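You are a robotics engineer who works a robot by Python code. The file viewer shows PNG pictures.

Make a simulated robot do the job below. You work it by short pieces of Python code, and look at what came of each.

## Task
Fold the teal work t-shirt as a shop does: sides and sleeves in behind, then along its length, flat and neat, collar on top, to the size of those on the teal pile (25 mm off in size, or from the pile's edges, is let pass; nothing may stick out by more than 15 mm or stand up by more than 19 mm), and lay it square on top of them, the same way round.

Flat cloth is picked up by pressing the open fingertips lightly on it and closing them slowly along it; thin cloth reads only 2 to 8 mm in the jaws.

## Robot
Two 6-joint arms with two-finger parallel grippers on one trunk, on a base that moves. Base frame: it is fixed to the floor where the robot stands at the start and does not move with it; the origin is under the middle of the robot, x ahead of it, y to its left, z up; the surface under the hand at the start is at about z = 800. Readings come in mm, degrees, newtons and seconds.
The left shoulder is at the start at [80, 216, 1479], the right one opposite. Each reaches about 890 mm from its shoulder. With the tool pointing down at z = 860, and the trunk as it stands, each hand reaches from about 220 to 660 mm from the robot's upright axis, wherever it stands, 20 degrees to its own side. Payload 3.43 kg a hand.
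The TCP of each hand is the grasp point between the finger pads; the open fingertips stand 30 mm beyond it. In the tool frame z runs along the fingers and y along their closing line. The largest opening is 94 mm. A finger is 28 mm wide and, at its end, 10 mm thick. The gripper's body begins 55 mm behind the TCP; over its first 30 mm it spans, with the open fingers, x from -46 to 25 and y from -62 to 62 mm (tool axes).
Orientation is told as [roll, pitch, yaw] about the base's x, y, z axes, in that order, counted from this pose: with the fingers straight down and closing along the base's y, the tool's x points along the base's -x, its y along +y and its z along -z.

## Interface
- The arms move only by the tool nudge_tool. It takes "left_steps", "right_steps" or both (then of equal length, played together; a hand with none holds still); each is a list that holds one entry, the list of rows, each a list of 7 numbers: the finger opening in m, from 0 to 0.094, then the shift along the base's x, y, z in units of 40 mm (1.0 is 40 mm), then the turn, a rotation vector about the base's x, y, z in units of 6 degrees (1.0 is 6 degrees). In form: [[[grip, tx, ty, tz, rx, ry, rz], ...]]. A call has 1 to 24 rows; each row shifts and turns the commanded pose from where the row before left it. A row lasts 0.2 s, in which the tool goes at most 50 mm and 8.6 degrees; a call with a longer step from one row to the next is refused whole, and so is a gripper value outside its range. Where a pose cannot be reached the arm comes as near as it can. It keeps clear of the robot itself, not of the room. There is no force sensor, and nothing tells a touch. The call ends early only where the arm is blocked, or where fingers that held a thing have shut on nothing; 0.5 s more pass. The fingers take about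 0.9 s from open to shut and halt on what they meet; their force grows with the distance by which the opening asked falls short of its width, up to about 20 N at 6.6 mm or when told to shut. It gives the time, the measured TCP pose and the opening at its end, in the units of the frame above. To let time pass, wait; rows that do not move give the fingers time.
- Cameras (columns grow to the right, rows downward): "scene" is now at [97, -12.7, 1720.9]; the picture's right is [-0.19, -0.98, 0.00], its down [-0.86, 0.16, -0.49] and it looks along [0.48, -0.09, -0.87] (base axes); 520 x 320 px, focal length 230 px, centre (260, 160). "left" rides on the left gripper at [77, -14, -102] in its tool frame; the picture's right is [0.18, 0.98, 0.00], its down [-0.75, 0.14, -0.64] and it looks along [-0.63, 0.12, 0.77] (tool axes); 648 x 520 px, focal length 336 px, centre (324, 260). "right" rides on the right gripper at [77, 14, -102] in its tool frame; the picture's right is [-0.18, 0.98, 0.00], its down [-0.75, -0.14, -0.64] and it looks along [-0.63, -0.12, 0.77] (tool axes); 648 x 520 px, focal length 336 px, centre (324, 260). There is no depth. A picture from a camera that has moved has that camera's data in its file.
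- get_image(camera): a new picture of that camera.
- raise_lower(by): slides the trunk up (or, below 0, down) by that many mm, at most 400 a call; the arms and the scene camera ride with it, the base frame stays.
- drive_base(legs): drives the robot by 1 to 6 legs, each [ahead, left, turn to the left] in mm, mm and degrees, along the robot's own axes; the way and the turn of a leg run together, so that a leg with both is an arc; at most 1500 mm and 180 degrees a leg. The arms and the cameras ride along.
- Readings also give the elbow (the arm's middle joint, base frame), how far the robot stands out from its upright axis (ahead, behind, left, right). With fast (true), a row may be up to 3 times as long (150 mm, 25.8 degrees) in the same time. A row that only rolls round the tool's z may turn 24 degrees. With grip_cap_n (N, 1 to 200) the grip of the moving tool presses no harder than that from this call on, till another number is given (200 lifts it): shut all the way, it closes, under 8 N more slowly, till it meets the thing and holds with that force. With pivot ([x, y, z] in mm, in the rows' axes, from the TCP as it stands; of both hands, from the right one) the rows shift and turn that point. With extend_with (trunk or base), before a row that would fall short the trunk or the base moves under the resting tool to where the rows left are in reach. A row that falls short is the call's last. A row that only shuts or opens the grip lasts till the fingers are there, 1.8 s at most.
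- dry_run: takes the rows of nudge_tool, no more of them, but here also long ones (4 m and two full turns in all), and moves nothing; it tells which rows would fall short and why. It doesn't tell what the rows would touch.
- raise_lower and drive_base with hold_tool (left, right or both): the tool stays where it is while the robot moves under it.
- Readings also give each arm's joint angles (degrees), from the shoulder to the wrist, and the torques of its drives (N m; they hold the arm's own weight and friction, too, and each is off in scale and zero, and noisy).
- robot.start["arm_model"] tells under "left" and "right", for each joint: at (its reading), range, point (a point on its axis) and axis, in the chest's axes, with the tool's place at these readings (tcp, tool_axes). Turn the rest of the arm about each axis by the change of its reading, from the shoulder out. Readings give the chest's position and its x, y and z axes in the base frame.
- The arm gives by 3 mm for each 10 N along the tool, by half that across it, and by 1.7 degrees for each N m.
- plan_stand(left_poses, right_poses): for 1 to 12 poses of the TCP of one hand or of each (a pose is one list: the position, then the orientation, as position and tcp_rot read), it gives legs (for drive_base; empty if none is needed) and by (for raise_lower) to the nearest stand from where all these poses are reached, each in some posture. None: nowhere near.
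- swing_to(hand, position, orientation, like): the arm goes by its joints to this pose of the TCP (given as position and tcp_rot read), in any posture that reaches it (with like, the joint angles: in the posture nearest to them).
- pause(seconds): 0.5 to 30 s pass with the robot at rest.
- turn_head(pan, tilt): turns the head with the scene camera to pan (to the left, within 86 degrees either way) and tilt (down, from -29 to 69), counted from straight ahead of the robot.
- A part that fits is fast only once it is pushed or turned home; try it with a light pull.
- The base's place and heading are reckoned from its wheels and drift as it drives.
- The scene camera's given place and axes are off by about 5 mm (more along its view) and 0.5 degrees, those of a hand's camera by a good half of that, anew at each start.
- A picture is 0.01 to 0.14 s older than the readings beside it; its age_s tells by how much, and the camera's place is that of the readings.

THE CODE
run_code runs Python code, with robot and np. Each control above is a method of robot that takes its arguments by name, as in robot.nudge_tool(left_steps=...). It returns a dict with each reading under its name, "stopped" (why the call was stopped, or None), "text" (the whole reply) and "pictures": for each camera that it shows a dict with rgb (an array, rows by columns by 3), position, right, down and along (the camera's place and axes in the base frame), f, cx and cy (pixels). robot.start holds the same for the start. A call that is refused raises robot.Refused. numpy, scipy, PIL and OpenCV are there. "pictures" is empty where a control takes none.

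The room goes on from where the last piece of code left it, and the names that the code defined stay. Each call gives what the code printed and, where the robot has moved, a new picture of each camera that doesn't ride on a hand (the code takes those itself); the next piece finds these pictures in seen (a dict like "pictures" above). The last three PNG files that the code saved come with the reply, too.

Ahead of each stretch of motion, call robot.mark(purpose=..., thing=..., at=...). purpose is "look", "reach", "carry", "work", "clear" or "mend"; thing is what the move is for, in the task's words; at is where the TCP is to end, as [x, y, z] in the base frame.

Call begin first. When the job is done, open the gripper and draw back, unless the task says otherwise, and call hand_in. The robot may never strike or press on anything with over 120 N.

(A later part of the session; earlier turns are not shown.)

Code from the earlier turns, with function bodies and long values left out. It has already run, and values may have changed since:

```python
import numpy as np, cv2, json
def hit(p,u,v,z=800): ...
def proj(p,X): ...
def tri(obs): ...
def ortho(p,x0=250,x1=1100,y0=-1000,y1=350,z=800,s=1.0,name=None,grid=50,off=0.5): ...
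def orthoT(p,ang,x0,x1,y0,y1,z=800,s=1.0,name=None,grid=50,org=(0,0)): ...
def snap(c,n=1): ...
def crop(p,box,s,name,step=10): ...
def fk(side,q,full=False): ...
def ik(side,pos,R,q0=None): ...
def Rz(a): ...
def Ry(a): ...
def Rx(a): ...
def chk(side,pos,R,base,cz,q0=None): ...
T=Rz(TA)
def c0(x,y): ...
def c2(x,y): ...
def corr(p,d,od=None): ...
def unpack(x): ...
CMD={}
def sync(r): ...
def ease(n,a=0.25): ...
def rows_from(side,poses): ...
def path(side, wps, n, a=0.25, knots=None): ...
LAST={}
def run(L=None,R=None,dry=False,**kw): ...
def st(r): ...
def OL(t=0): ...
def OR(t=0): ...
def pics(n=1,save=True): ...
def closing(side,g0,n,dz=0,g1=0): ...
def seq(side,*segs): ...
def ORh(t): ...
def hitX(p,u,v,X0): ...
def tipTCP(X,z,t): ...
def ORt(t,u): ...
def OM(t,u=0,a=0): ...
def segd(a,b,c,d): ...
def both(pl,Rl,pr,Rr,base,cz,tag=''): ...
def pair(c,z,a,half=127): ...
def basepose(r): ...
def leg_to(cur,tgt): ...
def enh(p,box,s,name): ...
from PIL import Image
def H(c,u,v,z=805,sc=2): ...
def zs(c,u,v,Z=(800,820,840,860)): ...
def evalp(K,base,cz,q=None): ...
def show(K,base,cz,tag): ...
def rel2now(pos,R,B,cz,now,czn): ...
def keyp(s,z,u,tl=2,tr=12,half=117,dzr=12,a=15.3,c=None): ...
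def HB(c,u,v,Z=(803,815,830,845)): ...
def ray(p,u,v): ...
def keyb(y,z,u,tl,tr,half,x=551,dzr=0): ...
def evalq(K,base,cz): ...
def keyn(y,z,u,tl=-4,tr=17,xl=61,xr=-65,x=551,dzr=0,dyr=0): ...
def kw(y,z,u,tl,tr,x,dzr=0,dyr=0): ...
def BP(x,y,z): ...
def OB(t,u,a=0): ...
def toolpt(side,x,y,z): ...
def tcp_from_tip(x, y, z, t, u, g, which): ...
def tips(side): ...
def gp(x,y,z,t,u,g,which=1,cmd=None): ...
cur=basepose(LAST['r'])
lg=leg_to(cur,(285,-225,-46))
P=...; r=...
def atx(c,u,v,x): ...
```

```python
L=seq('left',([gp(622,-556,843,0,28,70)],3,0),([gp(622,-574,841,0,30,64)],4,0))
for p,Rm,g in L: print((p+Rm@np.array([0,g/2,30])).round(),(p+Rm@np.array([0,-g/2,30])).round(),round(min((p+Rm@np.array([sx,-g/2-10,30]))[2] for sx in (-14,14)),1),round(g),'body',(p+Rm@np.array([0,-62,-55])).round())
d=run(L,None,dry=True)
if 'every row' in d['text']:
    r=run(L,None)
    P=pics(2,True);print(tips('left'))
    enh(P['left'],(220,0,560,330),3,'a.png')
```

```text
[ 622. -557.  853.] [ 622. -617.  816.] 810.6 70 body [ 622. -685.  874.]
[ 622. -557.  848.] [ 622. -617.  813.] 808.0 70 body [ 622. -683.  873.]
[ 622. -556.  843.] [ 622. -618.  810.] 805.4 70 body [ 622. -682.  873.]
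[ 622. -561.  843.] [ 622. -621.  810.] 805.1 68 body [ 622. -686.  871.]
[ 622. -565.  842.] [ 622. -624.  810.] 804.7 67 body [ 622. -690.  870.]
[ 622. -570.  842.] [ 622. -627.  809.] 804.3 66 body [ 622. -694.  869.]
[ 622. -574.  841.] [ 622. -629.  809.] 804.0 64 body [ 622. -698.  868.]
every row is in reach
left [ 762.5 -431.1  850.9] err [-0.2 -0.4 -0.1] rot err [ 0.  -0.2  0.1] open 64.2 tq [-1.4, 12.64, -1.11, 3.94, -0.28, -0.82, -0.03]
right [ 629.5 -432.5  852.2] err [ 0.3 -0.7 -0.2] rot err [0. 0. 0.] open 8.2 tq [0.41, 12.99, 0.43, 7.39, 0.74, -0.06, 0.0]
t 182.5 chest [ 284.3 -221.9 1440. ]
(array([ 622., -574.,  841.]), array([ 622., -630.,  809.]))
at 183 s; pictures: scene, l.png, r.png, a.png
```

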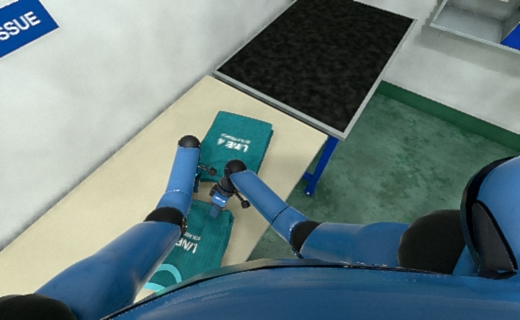

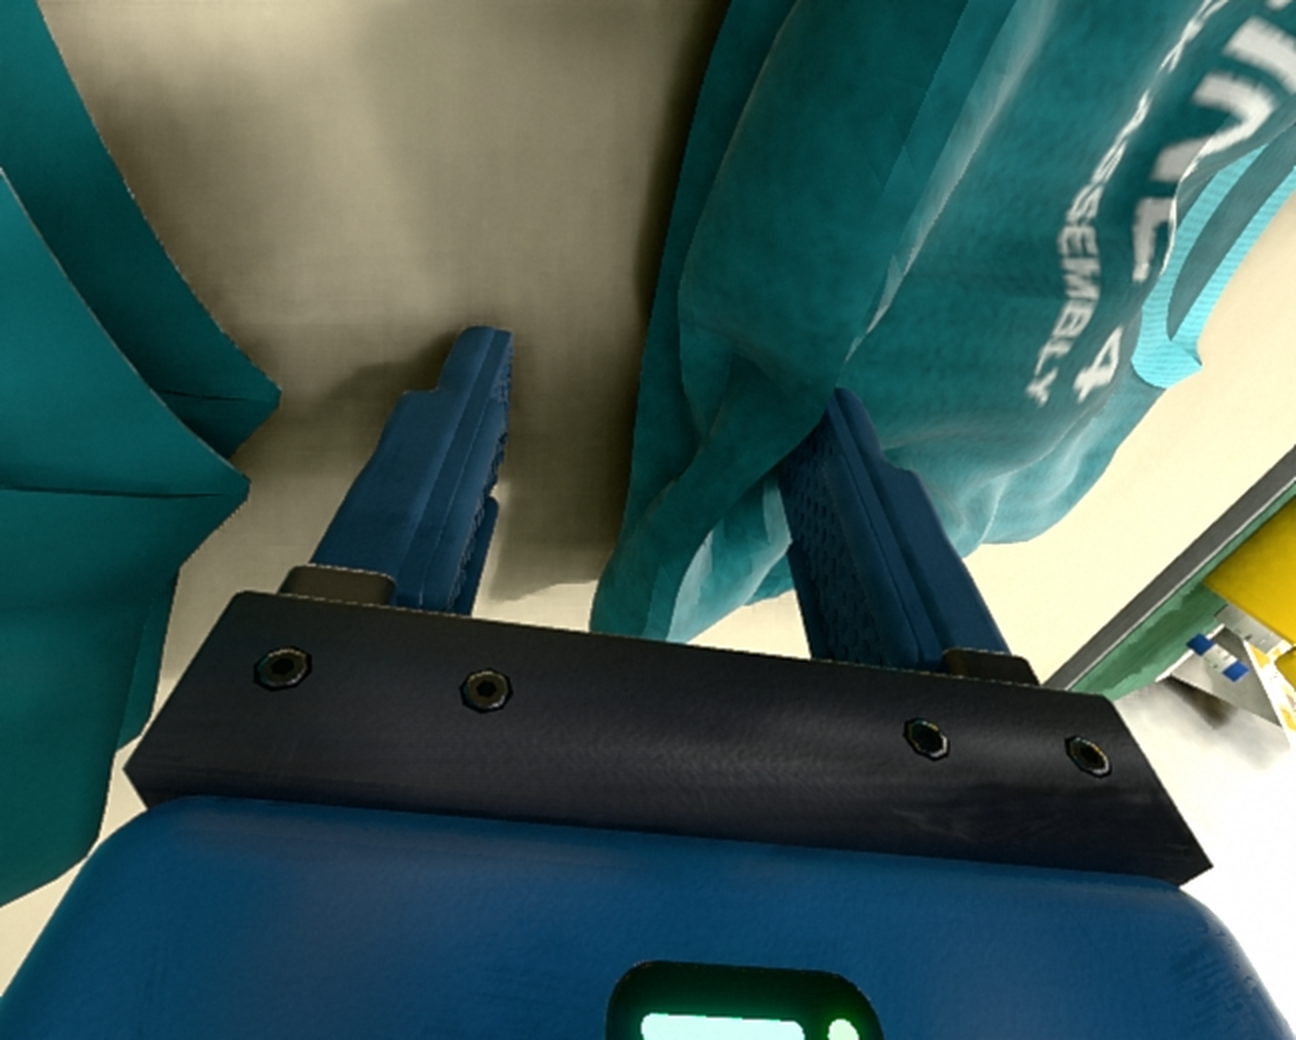

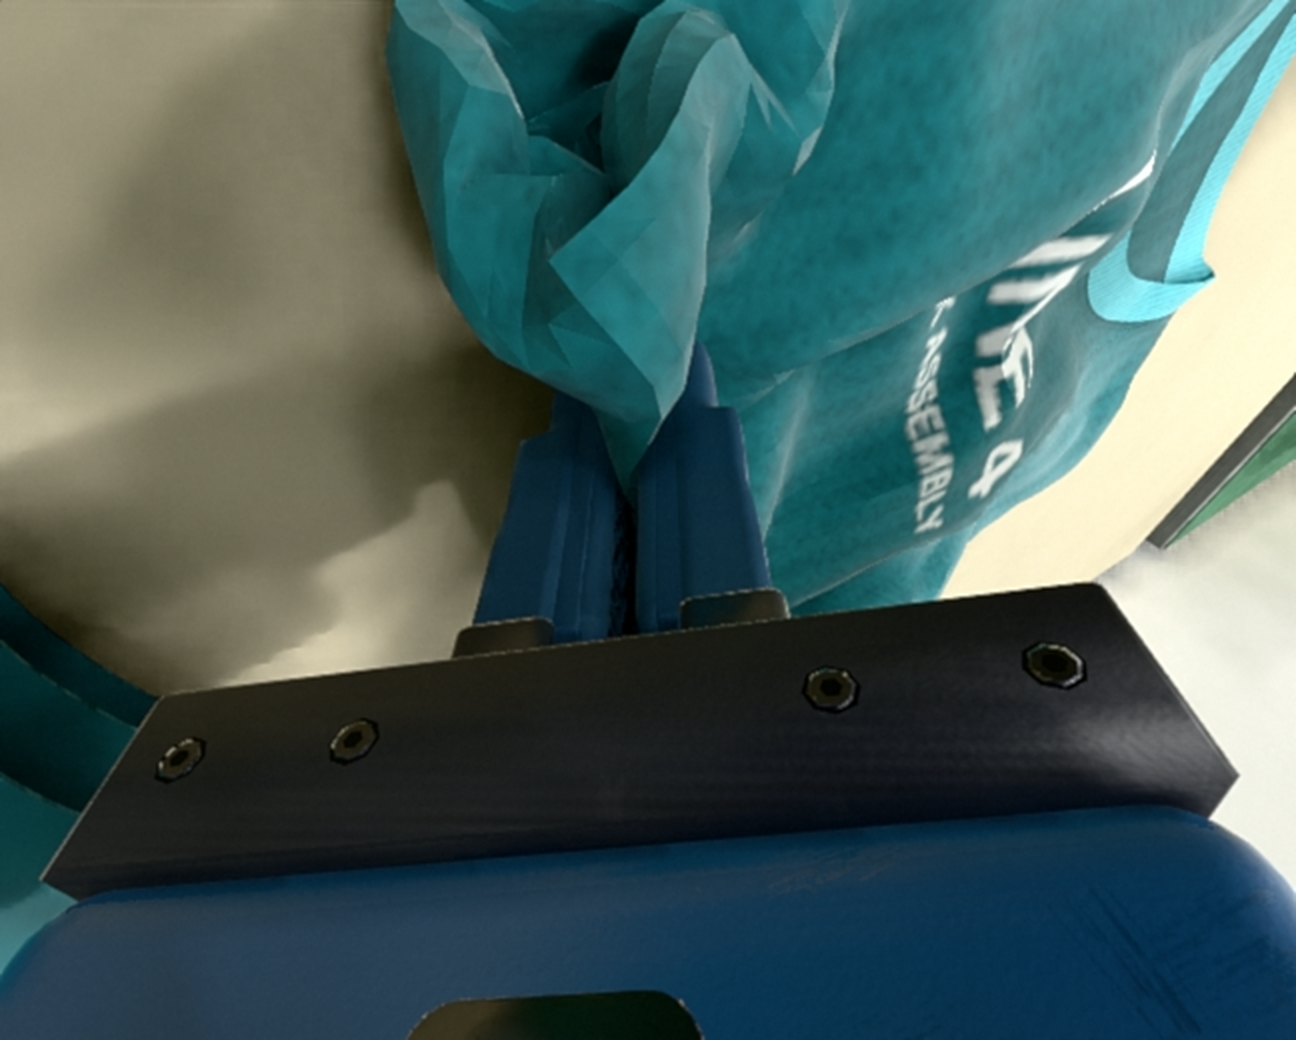

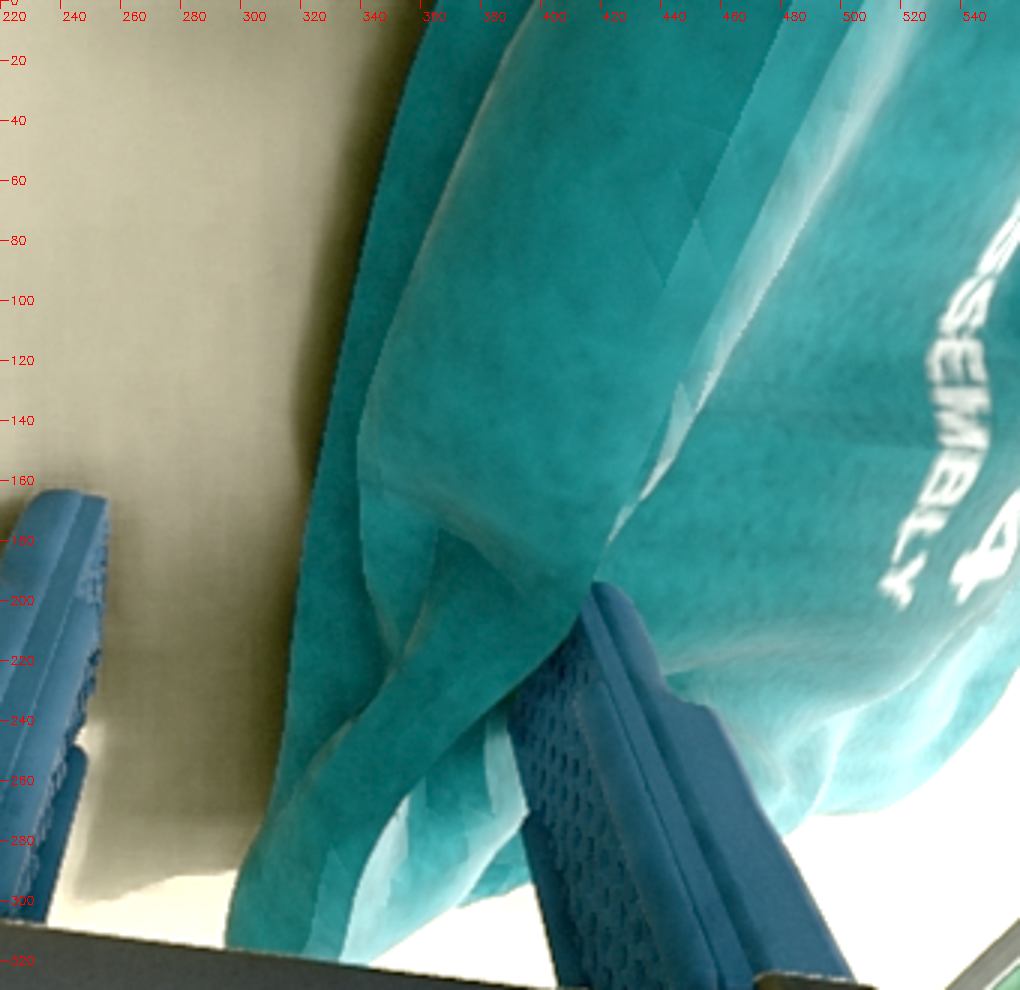

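```python
import cv2
from scipy.ndimage import gaussian_filter,uniform_filter,map_coordinates
P=pics(8,False)
def samp(p,X):
    d=X-np.array(p['position']);zc=d@np.array(p['along'])
    u=p['cx']+p['f']*(d@np.array(p['right']))/zc;v=p['cy']+p['f']*(d@np.array(p['down']))/zc
    g=np.log(p['rgb'].astype(float)[...,1:].mean(2)+5)
    return map_coordinates(g,[v,u],order=1,mode='constant',cval=np.nan)
def sweep(pa,pb,x0,x1,y0,y1,zs,w=19):
    xs=np.arange(x0,x1,1.);ys=np.arange(y0,y1,1.);Xg,Yg=np.meshgrid(xs,ys,indexing='ij');out=[]
    for z in zs:
        X=np.stack([Xg,Yg,np.full_like(Xg,z)],-1);A=[]
        for p in (pa,pb):
            a=np.nan_to_num(samp(p,X));a=gaussian_filter(a,1.0)-gaussian_filter(a,4);A.append(np.clip(a,-.05,.05))
        out.append(uniform_filter(A[0]*A[1],w)/np.sqrt(uniform_filter(A[0]**2,w)*uniform_filter(A[1]**2,w)+1e-12))
    out=np.array(out);return xs,ys,np.array(zs)[out.argmax(0)],out.max(0)
xs,ys,Z,Cn=sweep(P['left'],P['right'],540,650,-580,-440,np.arange(812,862,1.))
for x in (560,580,600,615,630):
    i=int(x-540);print(x,' '.join(f'{int(y)}:{int(Z[i,int(y+580)])}({Cn[i,int(y+580)]:.1f})' for y in range(-560,-449,10)))
print('Y',tri([(P['left'],519,196),(P['right'],465,261)]))
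```

```text
560 -560:831(0.3) -550:831(0.6) -540:829(0.8) -530:824(0.8) -520:822(0.8) -510:814(0.8) -500:847(0.6) -490:827(0.8) -480:823(0.8) -470:823(0.8) -460:821(0.9) -450:825(0.7)
580 -560:861(0.3) -550:829(0.7) -540:827(0.7) -530:825(0.6) -520:850(0.6) -510:815(0.6) -500:816(0.4) -490:821(0.7) -480:823(0.7) -470:823(0.6) -460:829(0.6) -450:822(0.5)
600 -560:831(0.4) -550:830(0.3) -540:828(0.3) -530:848(0.5) -520:849(0.4) -510:830(0.4) -500:834(0.5) -490:835(0.6) -480:839(0.6) -470:841(0.8) -460:840(0.9) -450:840(0.9)
615 -560:818(0.5) -550:819(0.3) -540:823(0.3) -530:861(0.6) -520:835(0.5) -510:837(0.6) -500:838(0.6) -490:841(0.7) -480:841(0.7) -470:842(0.8) -460:842(0.9) -450:840(0.7)
630 -560:822(0.5) -550:834(0.4) -540:839(0.5) -530:834(0.5) -520:843(0.6) -510:836(0.4) -500:829(0.6) -490:833(0.5) -480:844(0.5) -470:844(0.6) -460:844(0.8) -450:844(0.7)
Y (array([ 622.4, -477.4,  842.9]), [array([-0.1, -0.1]), array([0.1, 0. ])])
at 183 s; pictures: none, as the robot has not moved
```

```python
L=seq('left',([gp(622,-572,815,0,13,56)],4,0),([gp(622,-572,812.5,0,21,26,1,22)],5,0),([gp(622,-572,811.5,0,26,10,1,3)],4,0),([gp(622,-572,812,0,26,10,1,0)],1,0),([gp(622,-572,812.5,0,26,10,1,0)],2,0))
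for p,Rm,g in L: print((p+Rm@np.array([0,g/2,30])).round(),(p+Rm@np.array([0,-g/2,30])).round(),round(min((p+Rm@np.array([sx,-g/2-10,30]))[2] for sx in (-14,14)),1),round(g),'body',(p+Rm@np.array([0,-62,-55])).round())
d=run(L,None,dry=True)
if 'every row' in d['text']:
    r=run(L,None)
    P=pics(4,True);print(tips('left'))
    enh(P['left'],(220,0,560,330),3,'a.png')
```

```text
[ 622. -573.  834.] [ 622. -629.  807.] 802.9 62 body [ 622. -694.  870.]
[ 622. -572.  828.] [ 622. -628.  806.] 801.9 60 body [ 622. -689.  873.]
[ 622. -572.  821.] [ 622. -628.  804.] 801.0 58 body [ 622. -684.  875.]
[ 622. -572.  815.] [ 622. -627.  802.] 800.2 56 body [ 622. -679.  878.]
[ 622. -572.  815.] [ 622. -620.  802.] 799.8 49 body [ 622. -678.  875.]
[ 622. -573.  814.] [ 622. -614.  802.] 799.6 42 body [ 622. -676.  873.]
[ 622. -573.  814.] [ 622. -607.  803.] 799.6 36 body [ 622. -675.  870.]
[ 622. -574.  813.] [ 622. -601.  803.] 799.9 29 body [ 622. -674.  868.]
[ 622. -574.  812.] [ 622. -594.  804.] 800.3 22 body [ 622. -672.  865.]
[ 622. -574.  811.] [ 622. -590.  805.] 801.1 17 body [ 622. -672.  863.]
[ 622. -575.  811.] [ 622. -586.  806.] 802.1 12 body [ 622. -671.  862.]
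[ 622. -575.  811.] [ 622. -582.  807.] 803.1 8 body [ 622. -670.  860.]
[ 622. -575.  810.] [ 622. -578.  809.] 804.3 3 body [ 622. -669.  859.]
[ 622. -576.  810.] [ 622. -576.  810.] 805.4 0 body [ 622. -669.  859.]
[ 622. -576.  810.] [ 622. -576.  810.] 805.7 0 body [ 622. -669.  859.]
[ 622. -576.  810.] [ 622. -576.  810.] 805.9 0 body [ 622. -669.  860.]
every row is in reach
left [ 755.4 -405.5  837.9] err [-0.2 -0.8  0.6] rot err [-0.  0.  0.] open 6.8 tq [-0.91, 9.65, -1.17, 3.59, -0.27, -0.83, -0.11]
right [ 629.3 -432.4  852.3] err [ 0.1 -0.6 -0.1] rot err [0. 0. 0.] open 8.2 tq [0.3, 12.82, 0.35, 7.59, 0.74, -0.06, -0.01]
t 186.2 chest [ 284.  -221.8 1440. ]
(array([ 622., -574.,  812.]), array([ 622., -580.,  809.]))
at 186 s; pictures: scene, l.png, r.png, a.png
```

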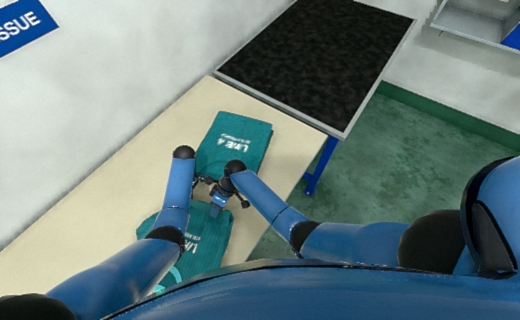

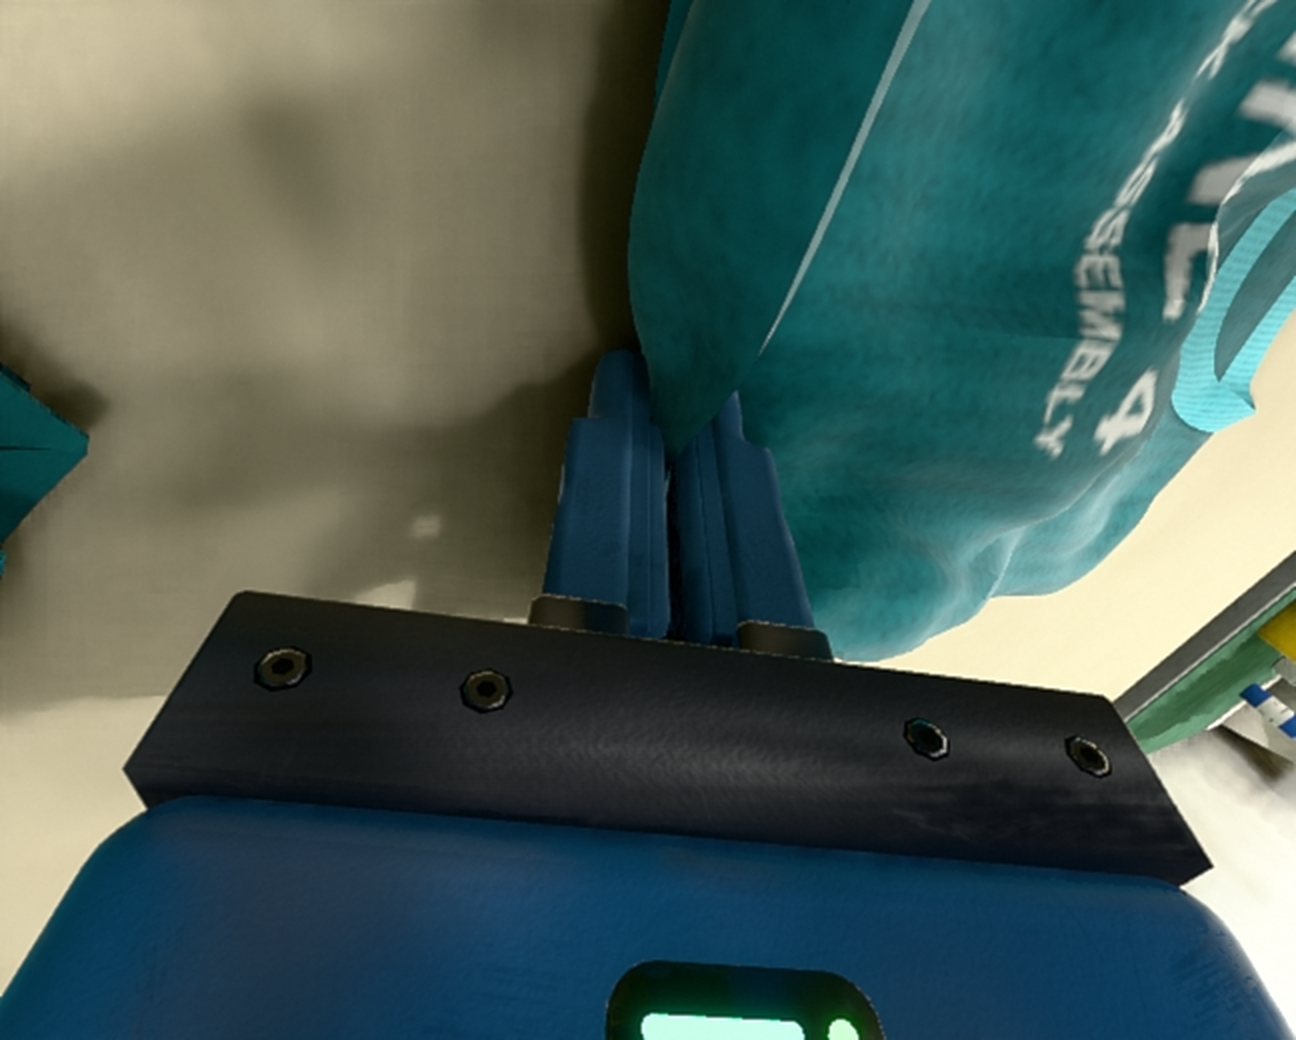

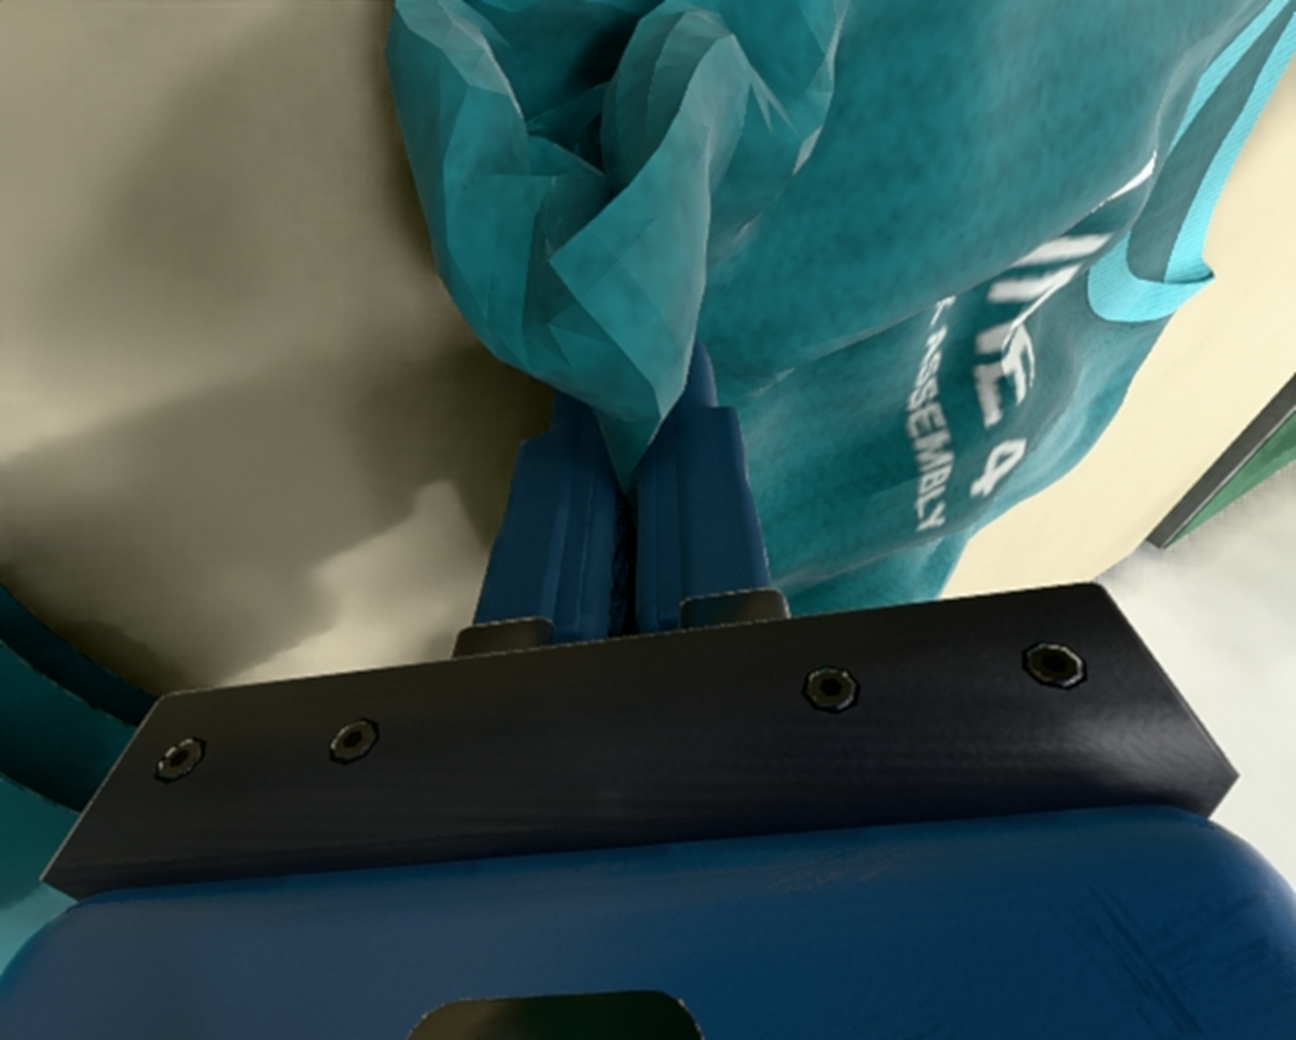

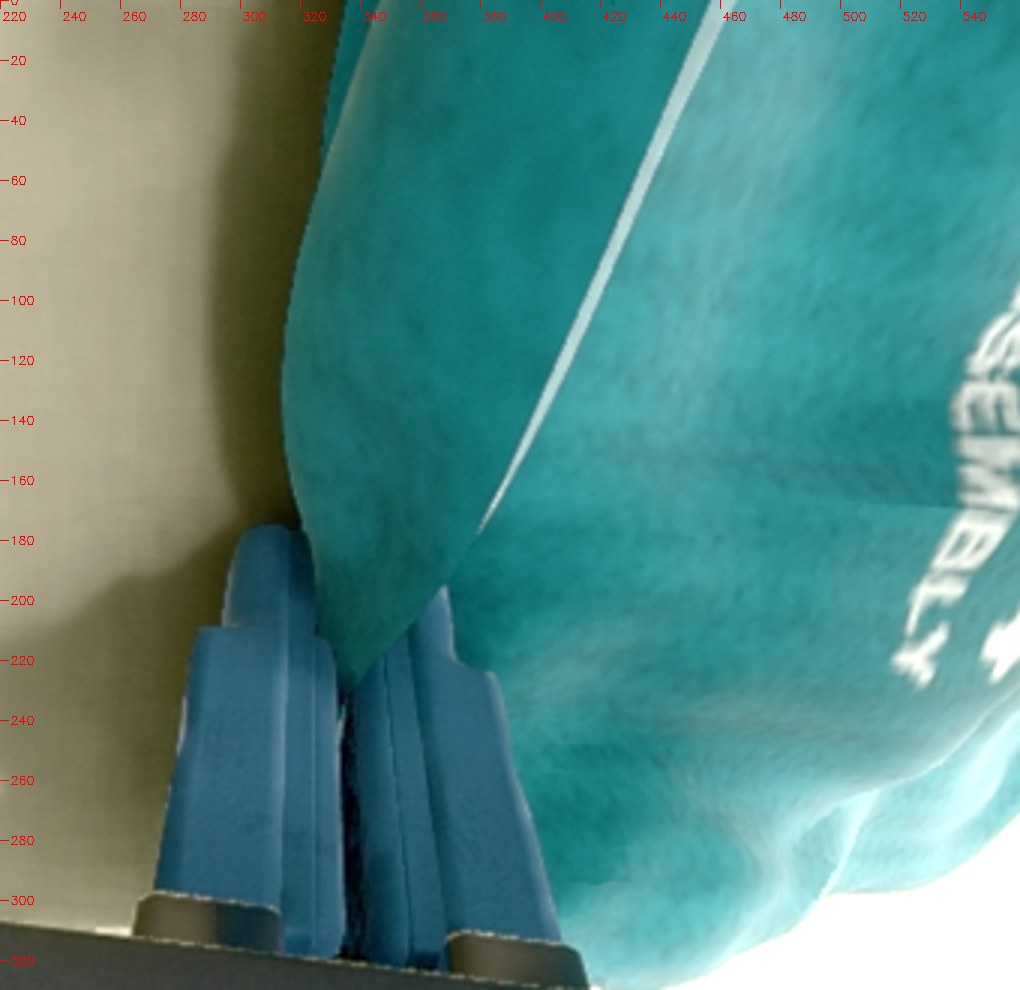

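```python
def gc(x,y,z,t,u,g=0): return (tcp_from_tip(x,y,z,t,u,0,0),OB(t,u),g)
robot.mark(purpose='mend',thing='teal work t-shirt: let it hang free so the side flaps close and the hem untucks',at=[490,-560,1145])
WL=[gc(623,-574,850,0,18),gc(624,-566,950,0,-4),gc(624,-562,1062,0,-24)]
WR=[gc(499,-570,848,16,20),gc(497,-566,944,16,-4),gc(496,-562,1056,16,-24)]
L=path('left',WL,16,knots=[.16,.56,1]);R=path('right',WR,16,knots=[.16,.56,1])
d=run(L,R,dry=True)
if 'every row' in d['text']:
    r=run(L,R)
    P=pics(2,True)
    Image.fromarray(P['scene']['rgb']).resize((1040,640),Image.LANCZOS).save('s.png')
```

```text
right hand would fall short: row 13, 14, 15 (row 13: the arm would meet the robot's body; short by 5.0 mm and 1.0 degrees; no clear posture reaches the last pose from here; it does with the base 0.0 mm ahead and 100.0 to the left; it does with the tool turned by [14.0, 2.0, 4.0] degrees about the base axes; with extend_with the robot looks for a place from which the rows are in reach)
at 186 s; pictures: scene
```

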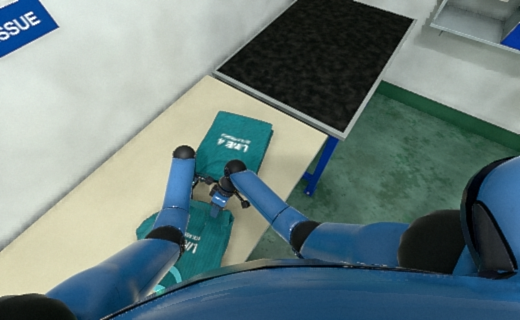

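```python
for y,ul,ur in ((-590,-22,-18),(-595,-22,-14),(-605,-22,-18),(-590,-22,-10)):
    WL=[gc(623,-576,850,0,18),gc(624,-580,950,0,-4),gc(624,y,1062,0,ul)]
    WR=[gc(499,-572,848,16,20),gc(497,-580,944,16,-2),gc(496,y,1056,16,ur)]
    L=path('left',WL,16,knots=[.16,.56,1]);R=path('right',WR,16,knots=[.16,.56,1])
    print(y,ul,ur);d=run(L,R,dry=True)
```

```text
-590 -22 -18
left hand would fall short: row 15 (row 15: joint 5 at its end (1 is at the shoulder); short by 10.0 mm and 1.0 degrees; the last pose is in reach with the trunk moved by 50.0 mm; with extend_with the robot looks for a place from which the rows are in reach)
-595 -22 -14
left hand would fall short: row 16 (row 16: joint 5 at its end (1 is at the shoulder); short by 5.0 mm and 0.0 degrees; the last pose is in reach with the trunk moved by 50.0 mm; with extend_with the robot looks for a place from which the rows are in reach)
-605 -22 -18
every row is in reach
-590 -22 -10
left hand would fall short: row 15 (row 15: joint 5 at its end (1 is at the shoulder); short by 10.0 mm and 1.0 degrees; the last pose is in reach with the trunk moved by 50.0 mm; with extend_with the robot looks for a place from which the rows are in reach)
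at 186 s; pictures: scene
```

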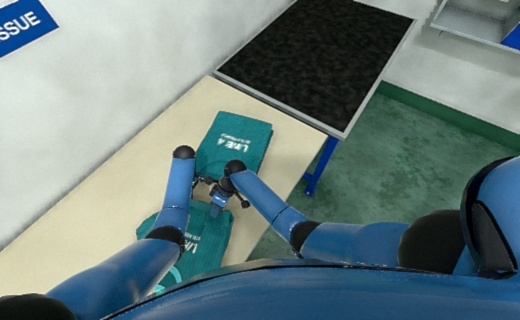

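```python
WL=[gc(623,-576,850,0,18),gc(624,-582,950,0,-4),gc(624,-600,1062,0,-24)]
WR=[gc(499,-572,848,16,20),gc(497,-582,944,16,-2),gc(496,-600,1056,16,-18)]
L=path('left',WL,16,knots=[.16,.56,1]);R=path('right',WR,16,knots=[.16,.56,1])
d=run(L,R,dry=True)
if 'every row' in d['text']:
    r=run(L,R)
    if not r['stopped'] and r['left_opening']>5.8 and r['right_opening']>6.5:
        r=robot.raise_lower(by=66);LAST['r']=r;sync(r)
        for s in CMD: CMD[s][2]=0.
        st(r)
    print(tips('left'),tips('right'))
    P=pics(3,True)
    Image.fromarray(P['scene']['rgb']).resize((1040,640),Image.LANCZOS).save('s.png')
```

```text
every row is in reach
left [ 757.4 -402.6 1089.3] err [ 0.4 -0.3 -0.1] rot err [ 0.3 -0.1 -0.2] open 6.8 tq [-1.42, 8.32, -1.12, 3.84, 0.06, 0.65, 0.07]
right [ 626.5 -441.1 1082.6] err [ 0.1  0.3 -0.8] rot err [ 0.1  0.2 -0. ] open 8.1 tq [1.15, 12.3, 0.36, 7.44, -0.31, 0.35, -0.02]
t 189.7 chest [ 284.3 -221.4 1440. ]
left [ 756.6 -402.7 1154.5] err [0. 0. 0.] rot err [0. 0. 0.] open 6.8 tq [-0.39, 8.37, -1.39, 4.11, 0.32, 0.6, 0.06]
right [ 626.4 -441.4 1148.5] err [0. 0. 0.] rot err [0. 0. 0.] open 8.1 tq [0.42, 12.31, 0.39, 7.33, -0.29, 0.35, -0.04]
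t 191.4 chest [ 283.9 -221.3 1505.6]
(array([ 624., -597., 1126.]), array([ 623., -603., 1128.])) (array([ 496., -596., 1120.]), array([ 496., -604., 1122.]))
at 194 s; pictures: scene, l.png, r.png, s.png
```

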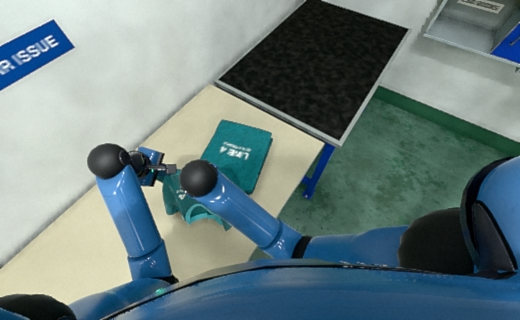

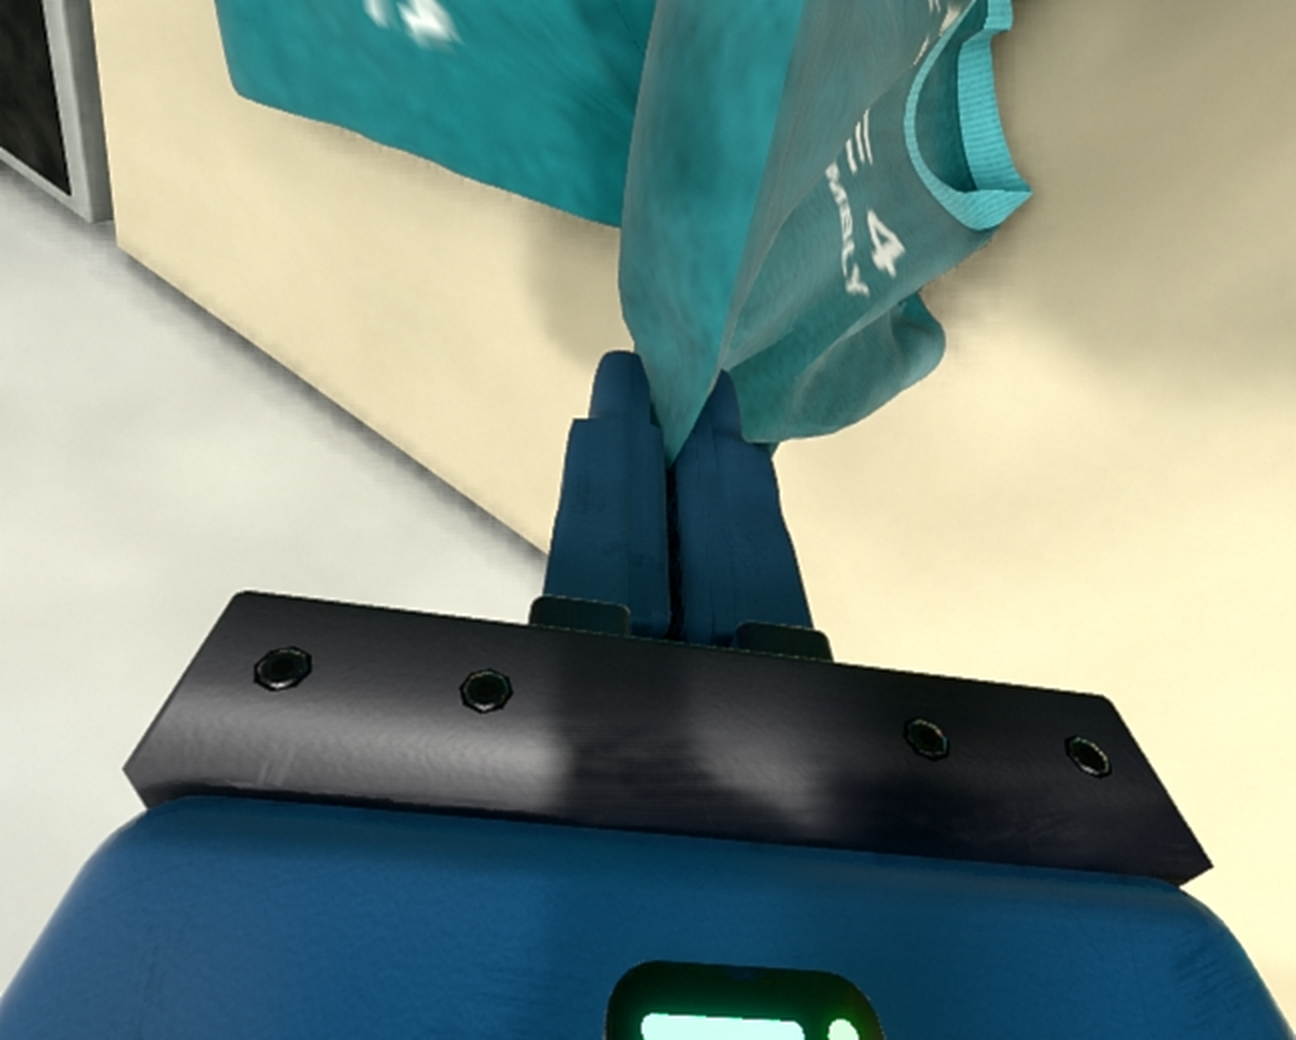

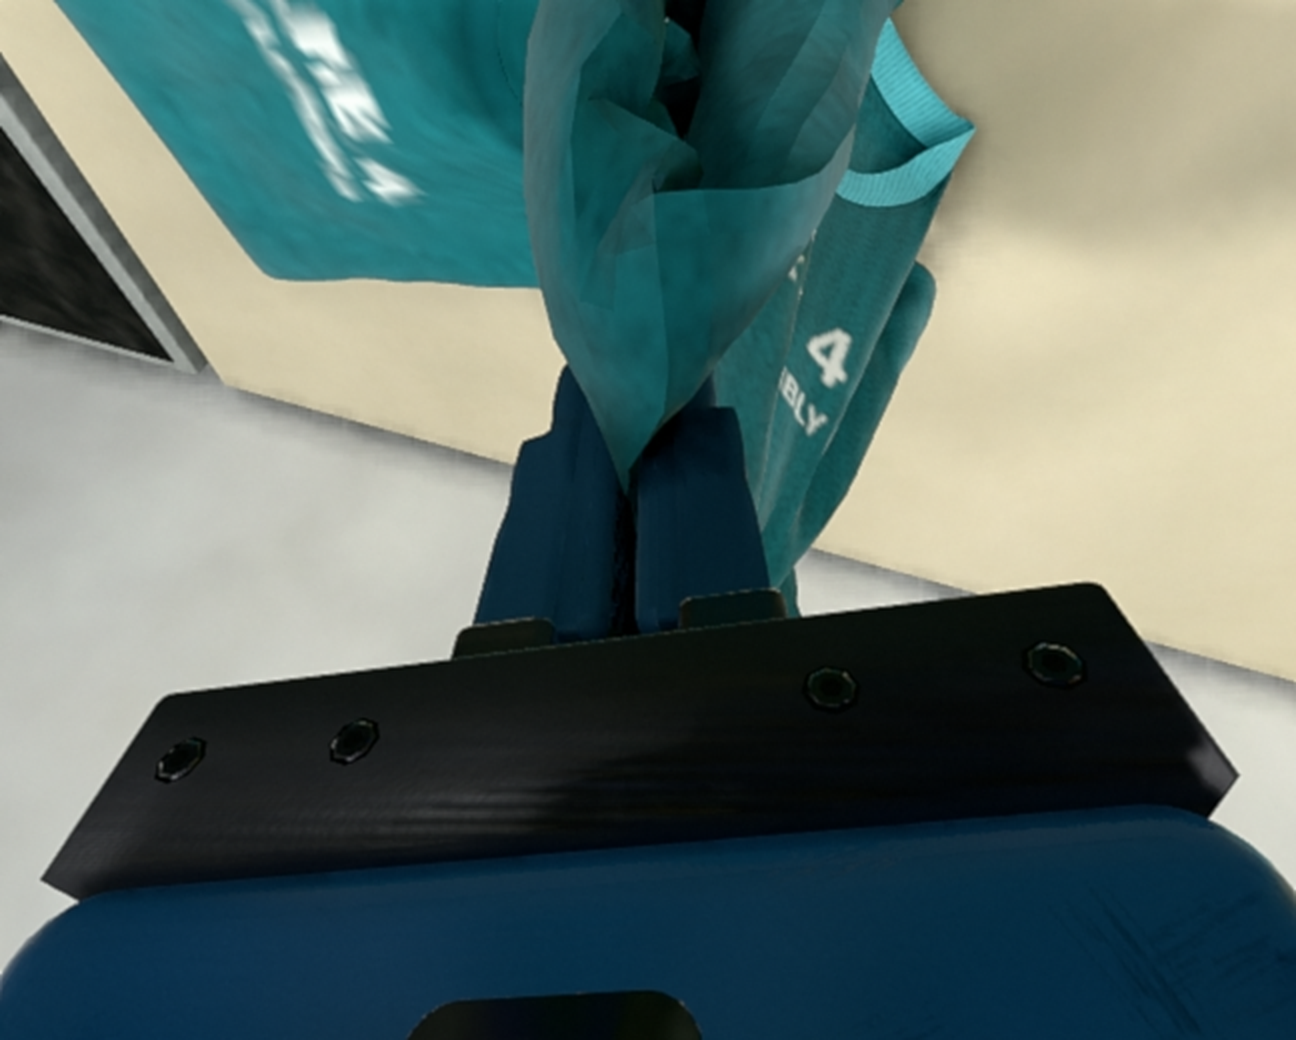

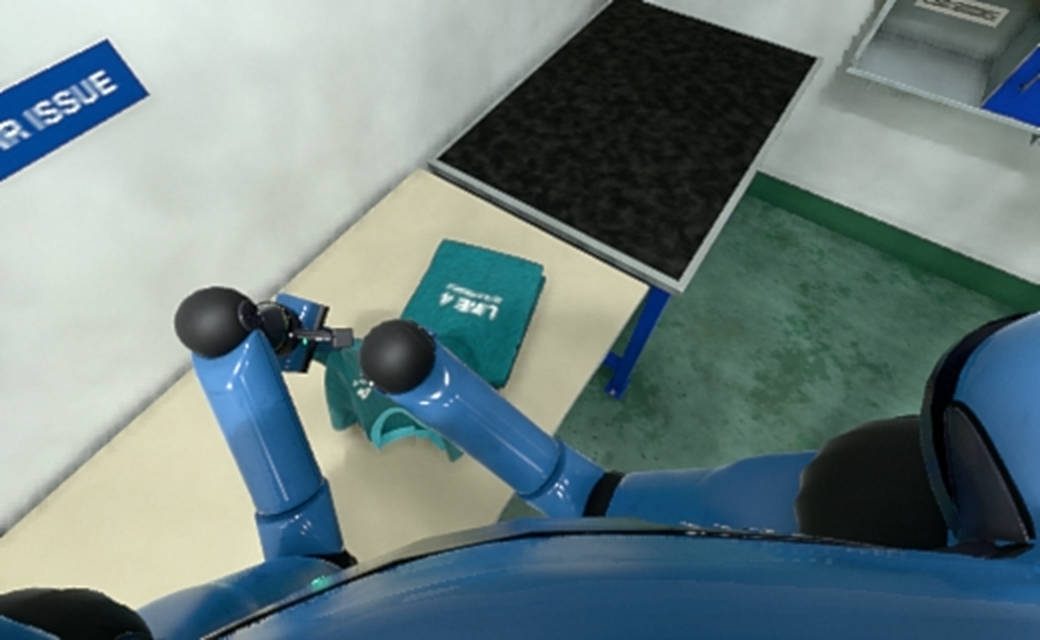

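```python
enh(P['scene'],(150,150,250,245),10,'a.png')
enh(P['left'],(340,0,540,240),4,'b.png')
print('far tip',tri([(P['left'],516,97),(P['right'],487,64),(P['scene'],189,225)]))
print('far sh',tri([(P['left'],472,172),(P['right'],467,142),(P['scene'],169,215)]))
print('Y',tri([(P['left'],428,143),(P['right'],408,212)]))
print('near sh',HB('scene',227,230))
```

```text
far tip (array([ 609.3, -515.4,  800.4]), [array([0.1, 0.4]), array([ 0.3, -0.5]), array([ 0. , -0.1])])
far sh (array([ 693.1, -522.9,  828.1]), [array([0.3, 1.9]), array([-0.3,  0.1]), array([0.6, 0. ])])
Y (array([ 618.6, -575. , 1017.6]), [array([-0.,  0.]), array([-0.,  0.])])
near sh [[452.0, -544.0, 803.0], [449.0, -542.0, 815.0], [446.0, -539.0, 830.0], [443.0, -537.0, 845.0]]
at 194 s; pictures: a.png, b.png
```

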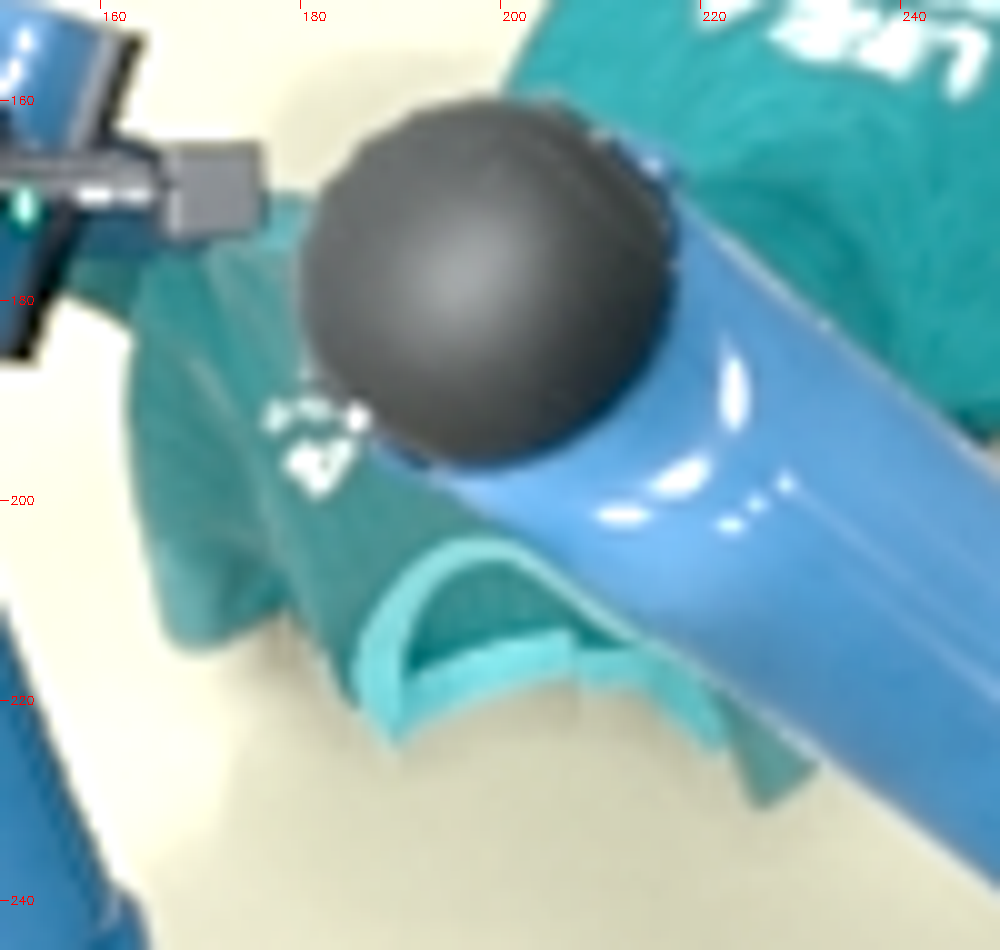

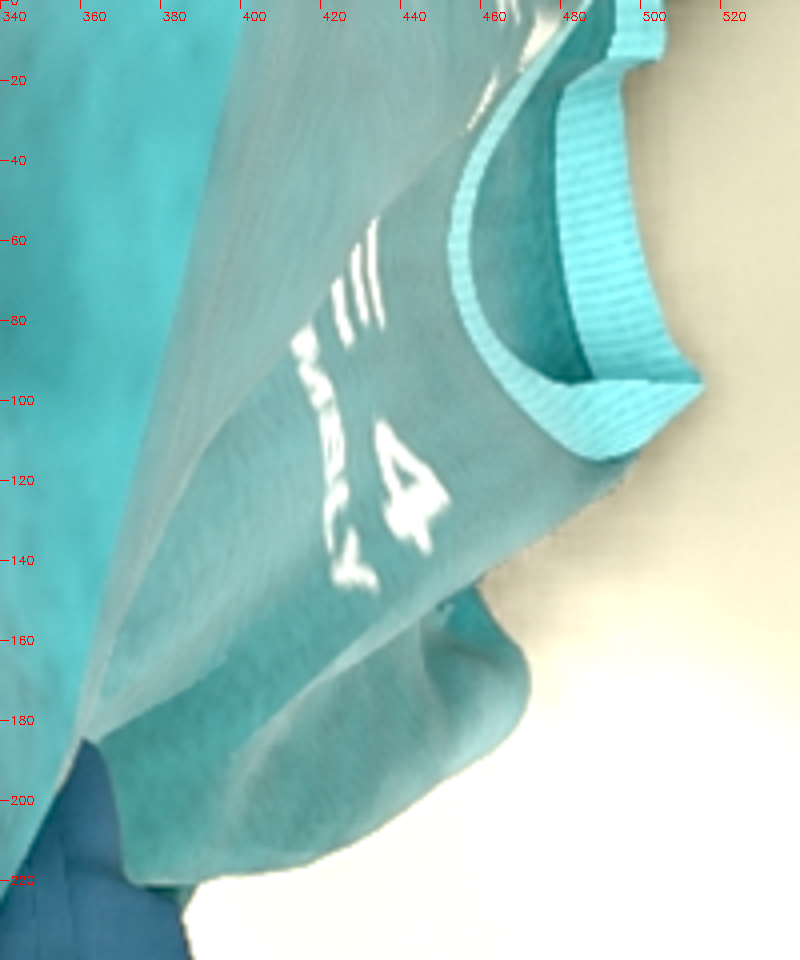

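```python
ortho(P['scene'],350,760,-1100,-640,843,2,'a.png',50)
ortho(P['left'],350,760,-1100,-640,843,2,'b.png',50)
print(tri([(P['left'],118,47),(P['right'],134,137),(P['scene'],221.5,119.5)]))
def ev2(kl,kr,base,cz): return evalq((kl[0],kl[1],kr[0],kr[1]),base,cz)
bn=basepose(LAST['r'])
for y,z,u in ((-860,1000,-15),(-880,985,-15),(-880,985,-25),(-900,970,-25)):
    e=ev2(gc(615,y,z,0,u),gc(487,y,z,16,u),bn,1505);print(y,z,u,round(e[0]),round(e[1]),round(e[2]),e[3].round(),e[4].round())
for cz in (1505,1460):
  for Y in (-570,-600,-630):
    for h in (-40,-46,-52):
        bb=(295,Y,h)
        e1=ev2(gc(615,-1003,862,0,24),gc(487,-1003,862,16,24),bb,cz)
        e2=ev2(gc(615,-870,990,0,-15),gc(487,-870,990,16,-15),bb,cz)
        e3=ev2(gc(615,-1040,900,0,24),gc(487,-1040,900,16,24),bb,cz)
        print(cz,*bb,'F',round(e1[0]),round(e1[1]),round(e1[2]),int(e1[3][3]),int(e1[4][3]),'mid',round(e2[0]),round(e2[1]),round(e2[2]),int(e2[4][0]),int(e2[4][3]),'out',round(e3[0]),round(e3[1]))
```

```text
(array([  676. , -1037.2,   850. ]), [array([ 0.6, -0.3]), array([0.3, 0.5]), array([ 0.1, -0.1])])
-860 1000 -15 0 0 174 [-11.  38.   0.  56.   5. -80.  72.] [-18.  23.   0.  79.   1. -81. -46.]
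-880 985 -15 0 0 174 [-12.  43.   0.  44.   5. -73.  72.] [-16.  25.   0.  73.   1. -77. -47.]
-880 985 -25 0 0 174 [-10.  34.   0.  57.   8. -68.  70.] [-19.  21.   0.  78.  -7. -70. -45.]
-900 970 -25 0 0 174 [-11.  40.   0.  45.   8. -61.  70.] [-18.  23.   0.  72.  -7. -66. -46.]
1505 295 -570 -40 F 31 0 164 12 38 mid 0 0 133 -55 95 out 35 0
1505 295 -570 -46 F 18 1 168 12 12 mid 0 0 127 -59 91 out 21 0
1505 295 -570 -52 F 5 15 183 12 12 mid 0 0 120 -63 87 out 8 11
1505 295 -600 -40 F 18 0 167 12 42 mid 0 0 122 -59 93 out 22 0
1505 295 -600 -46 F 5 0 171 12 26 mid 0 0 115 -63 89 out 8 0
1505 295 -600 -52 F 0 10 176 31 12 mid 0 0 106 -67 85 out 0 4
1505 295 -630 -40 F 6 0 171 12 45 mid 0 0 110 -63 90 out 9 0
1505 295 -630 -46 F 0 0 172 31 32 mid 0 0 101 -67 86 out 0 0
1505 295 -630 -52 F 0 5 168 43 12 mid 0 0 91 -71 83 out 0 0
1460 295 -570 -40 F 13 0 169 12 54 mid 0 0 132 -55 101 out 19 0
1460 295 -570 -46 F 0 0 174 19 44 mid 0 0 127 -59 97 out 5 0
1460 295 -570 -52 F 0 0 170 40 29 mid 0 0 120 -63 93 out 0 0
1460 295 -600 -40 F 0 0 174 16 57 mid 0 0 122 -59 99 out 5 0
1460 295 -600 -46 F 0 0 169 39 48 mid 0 0 116 -63 95 out 0 0
1460 295 -600 -52 F 0 0 164 50 36 mid 0 0 108 -67 91 out 0 0
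1460 295 -630 -40 F 0 0 167 38 59 mid 0 0 111 -63 96 out 0 0
1460 295 -630 -46 F 0 0 163 50 51 mid 0 0 103 -67 93 out 0 0
1460 295 -630 -52 F 0 0 159 58 40 mid 0 0 94 -71 89 out 0 0
at 194 s; pictures: a.png, b.png
```

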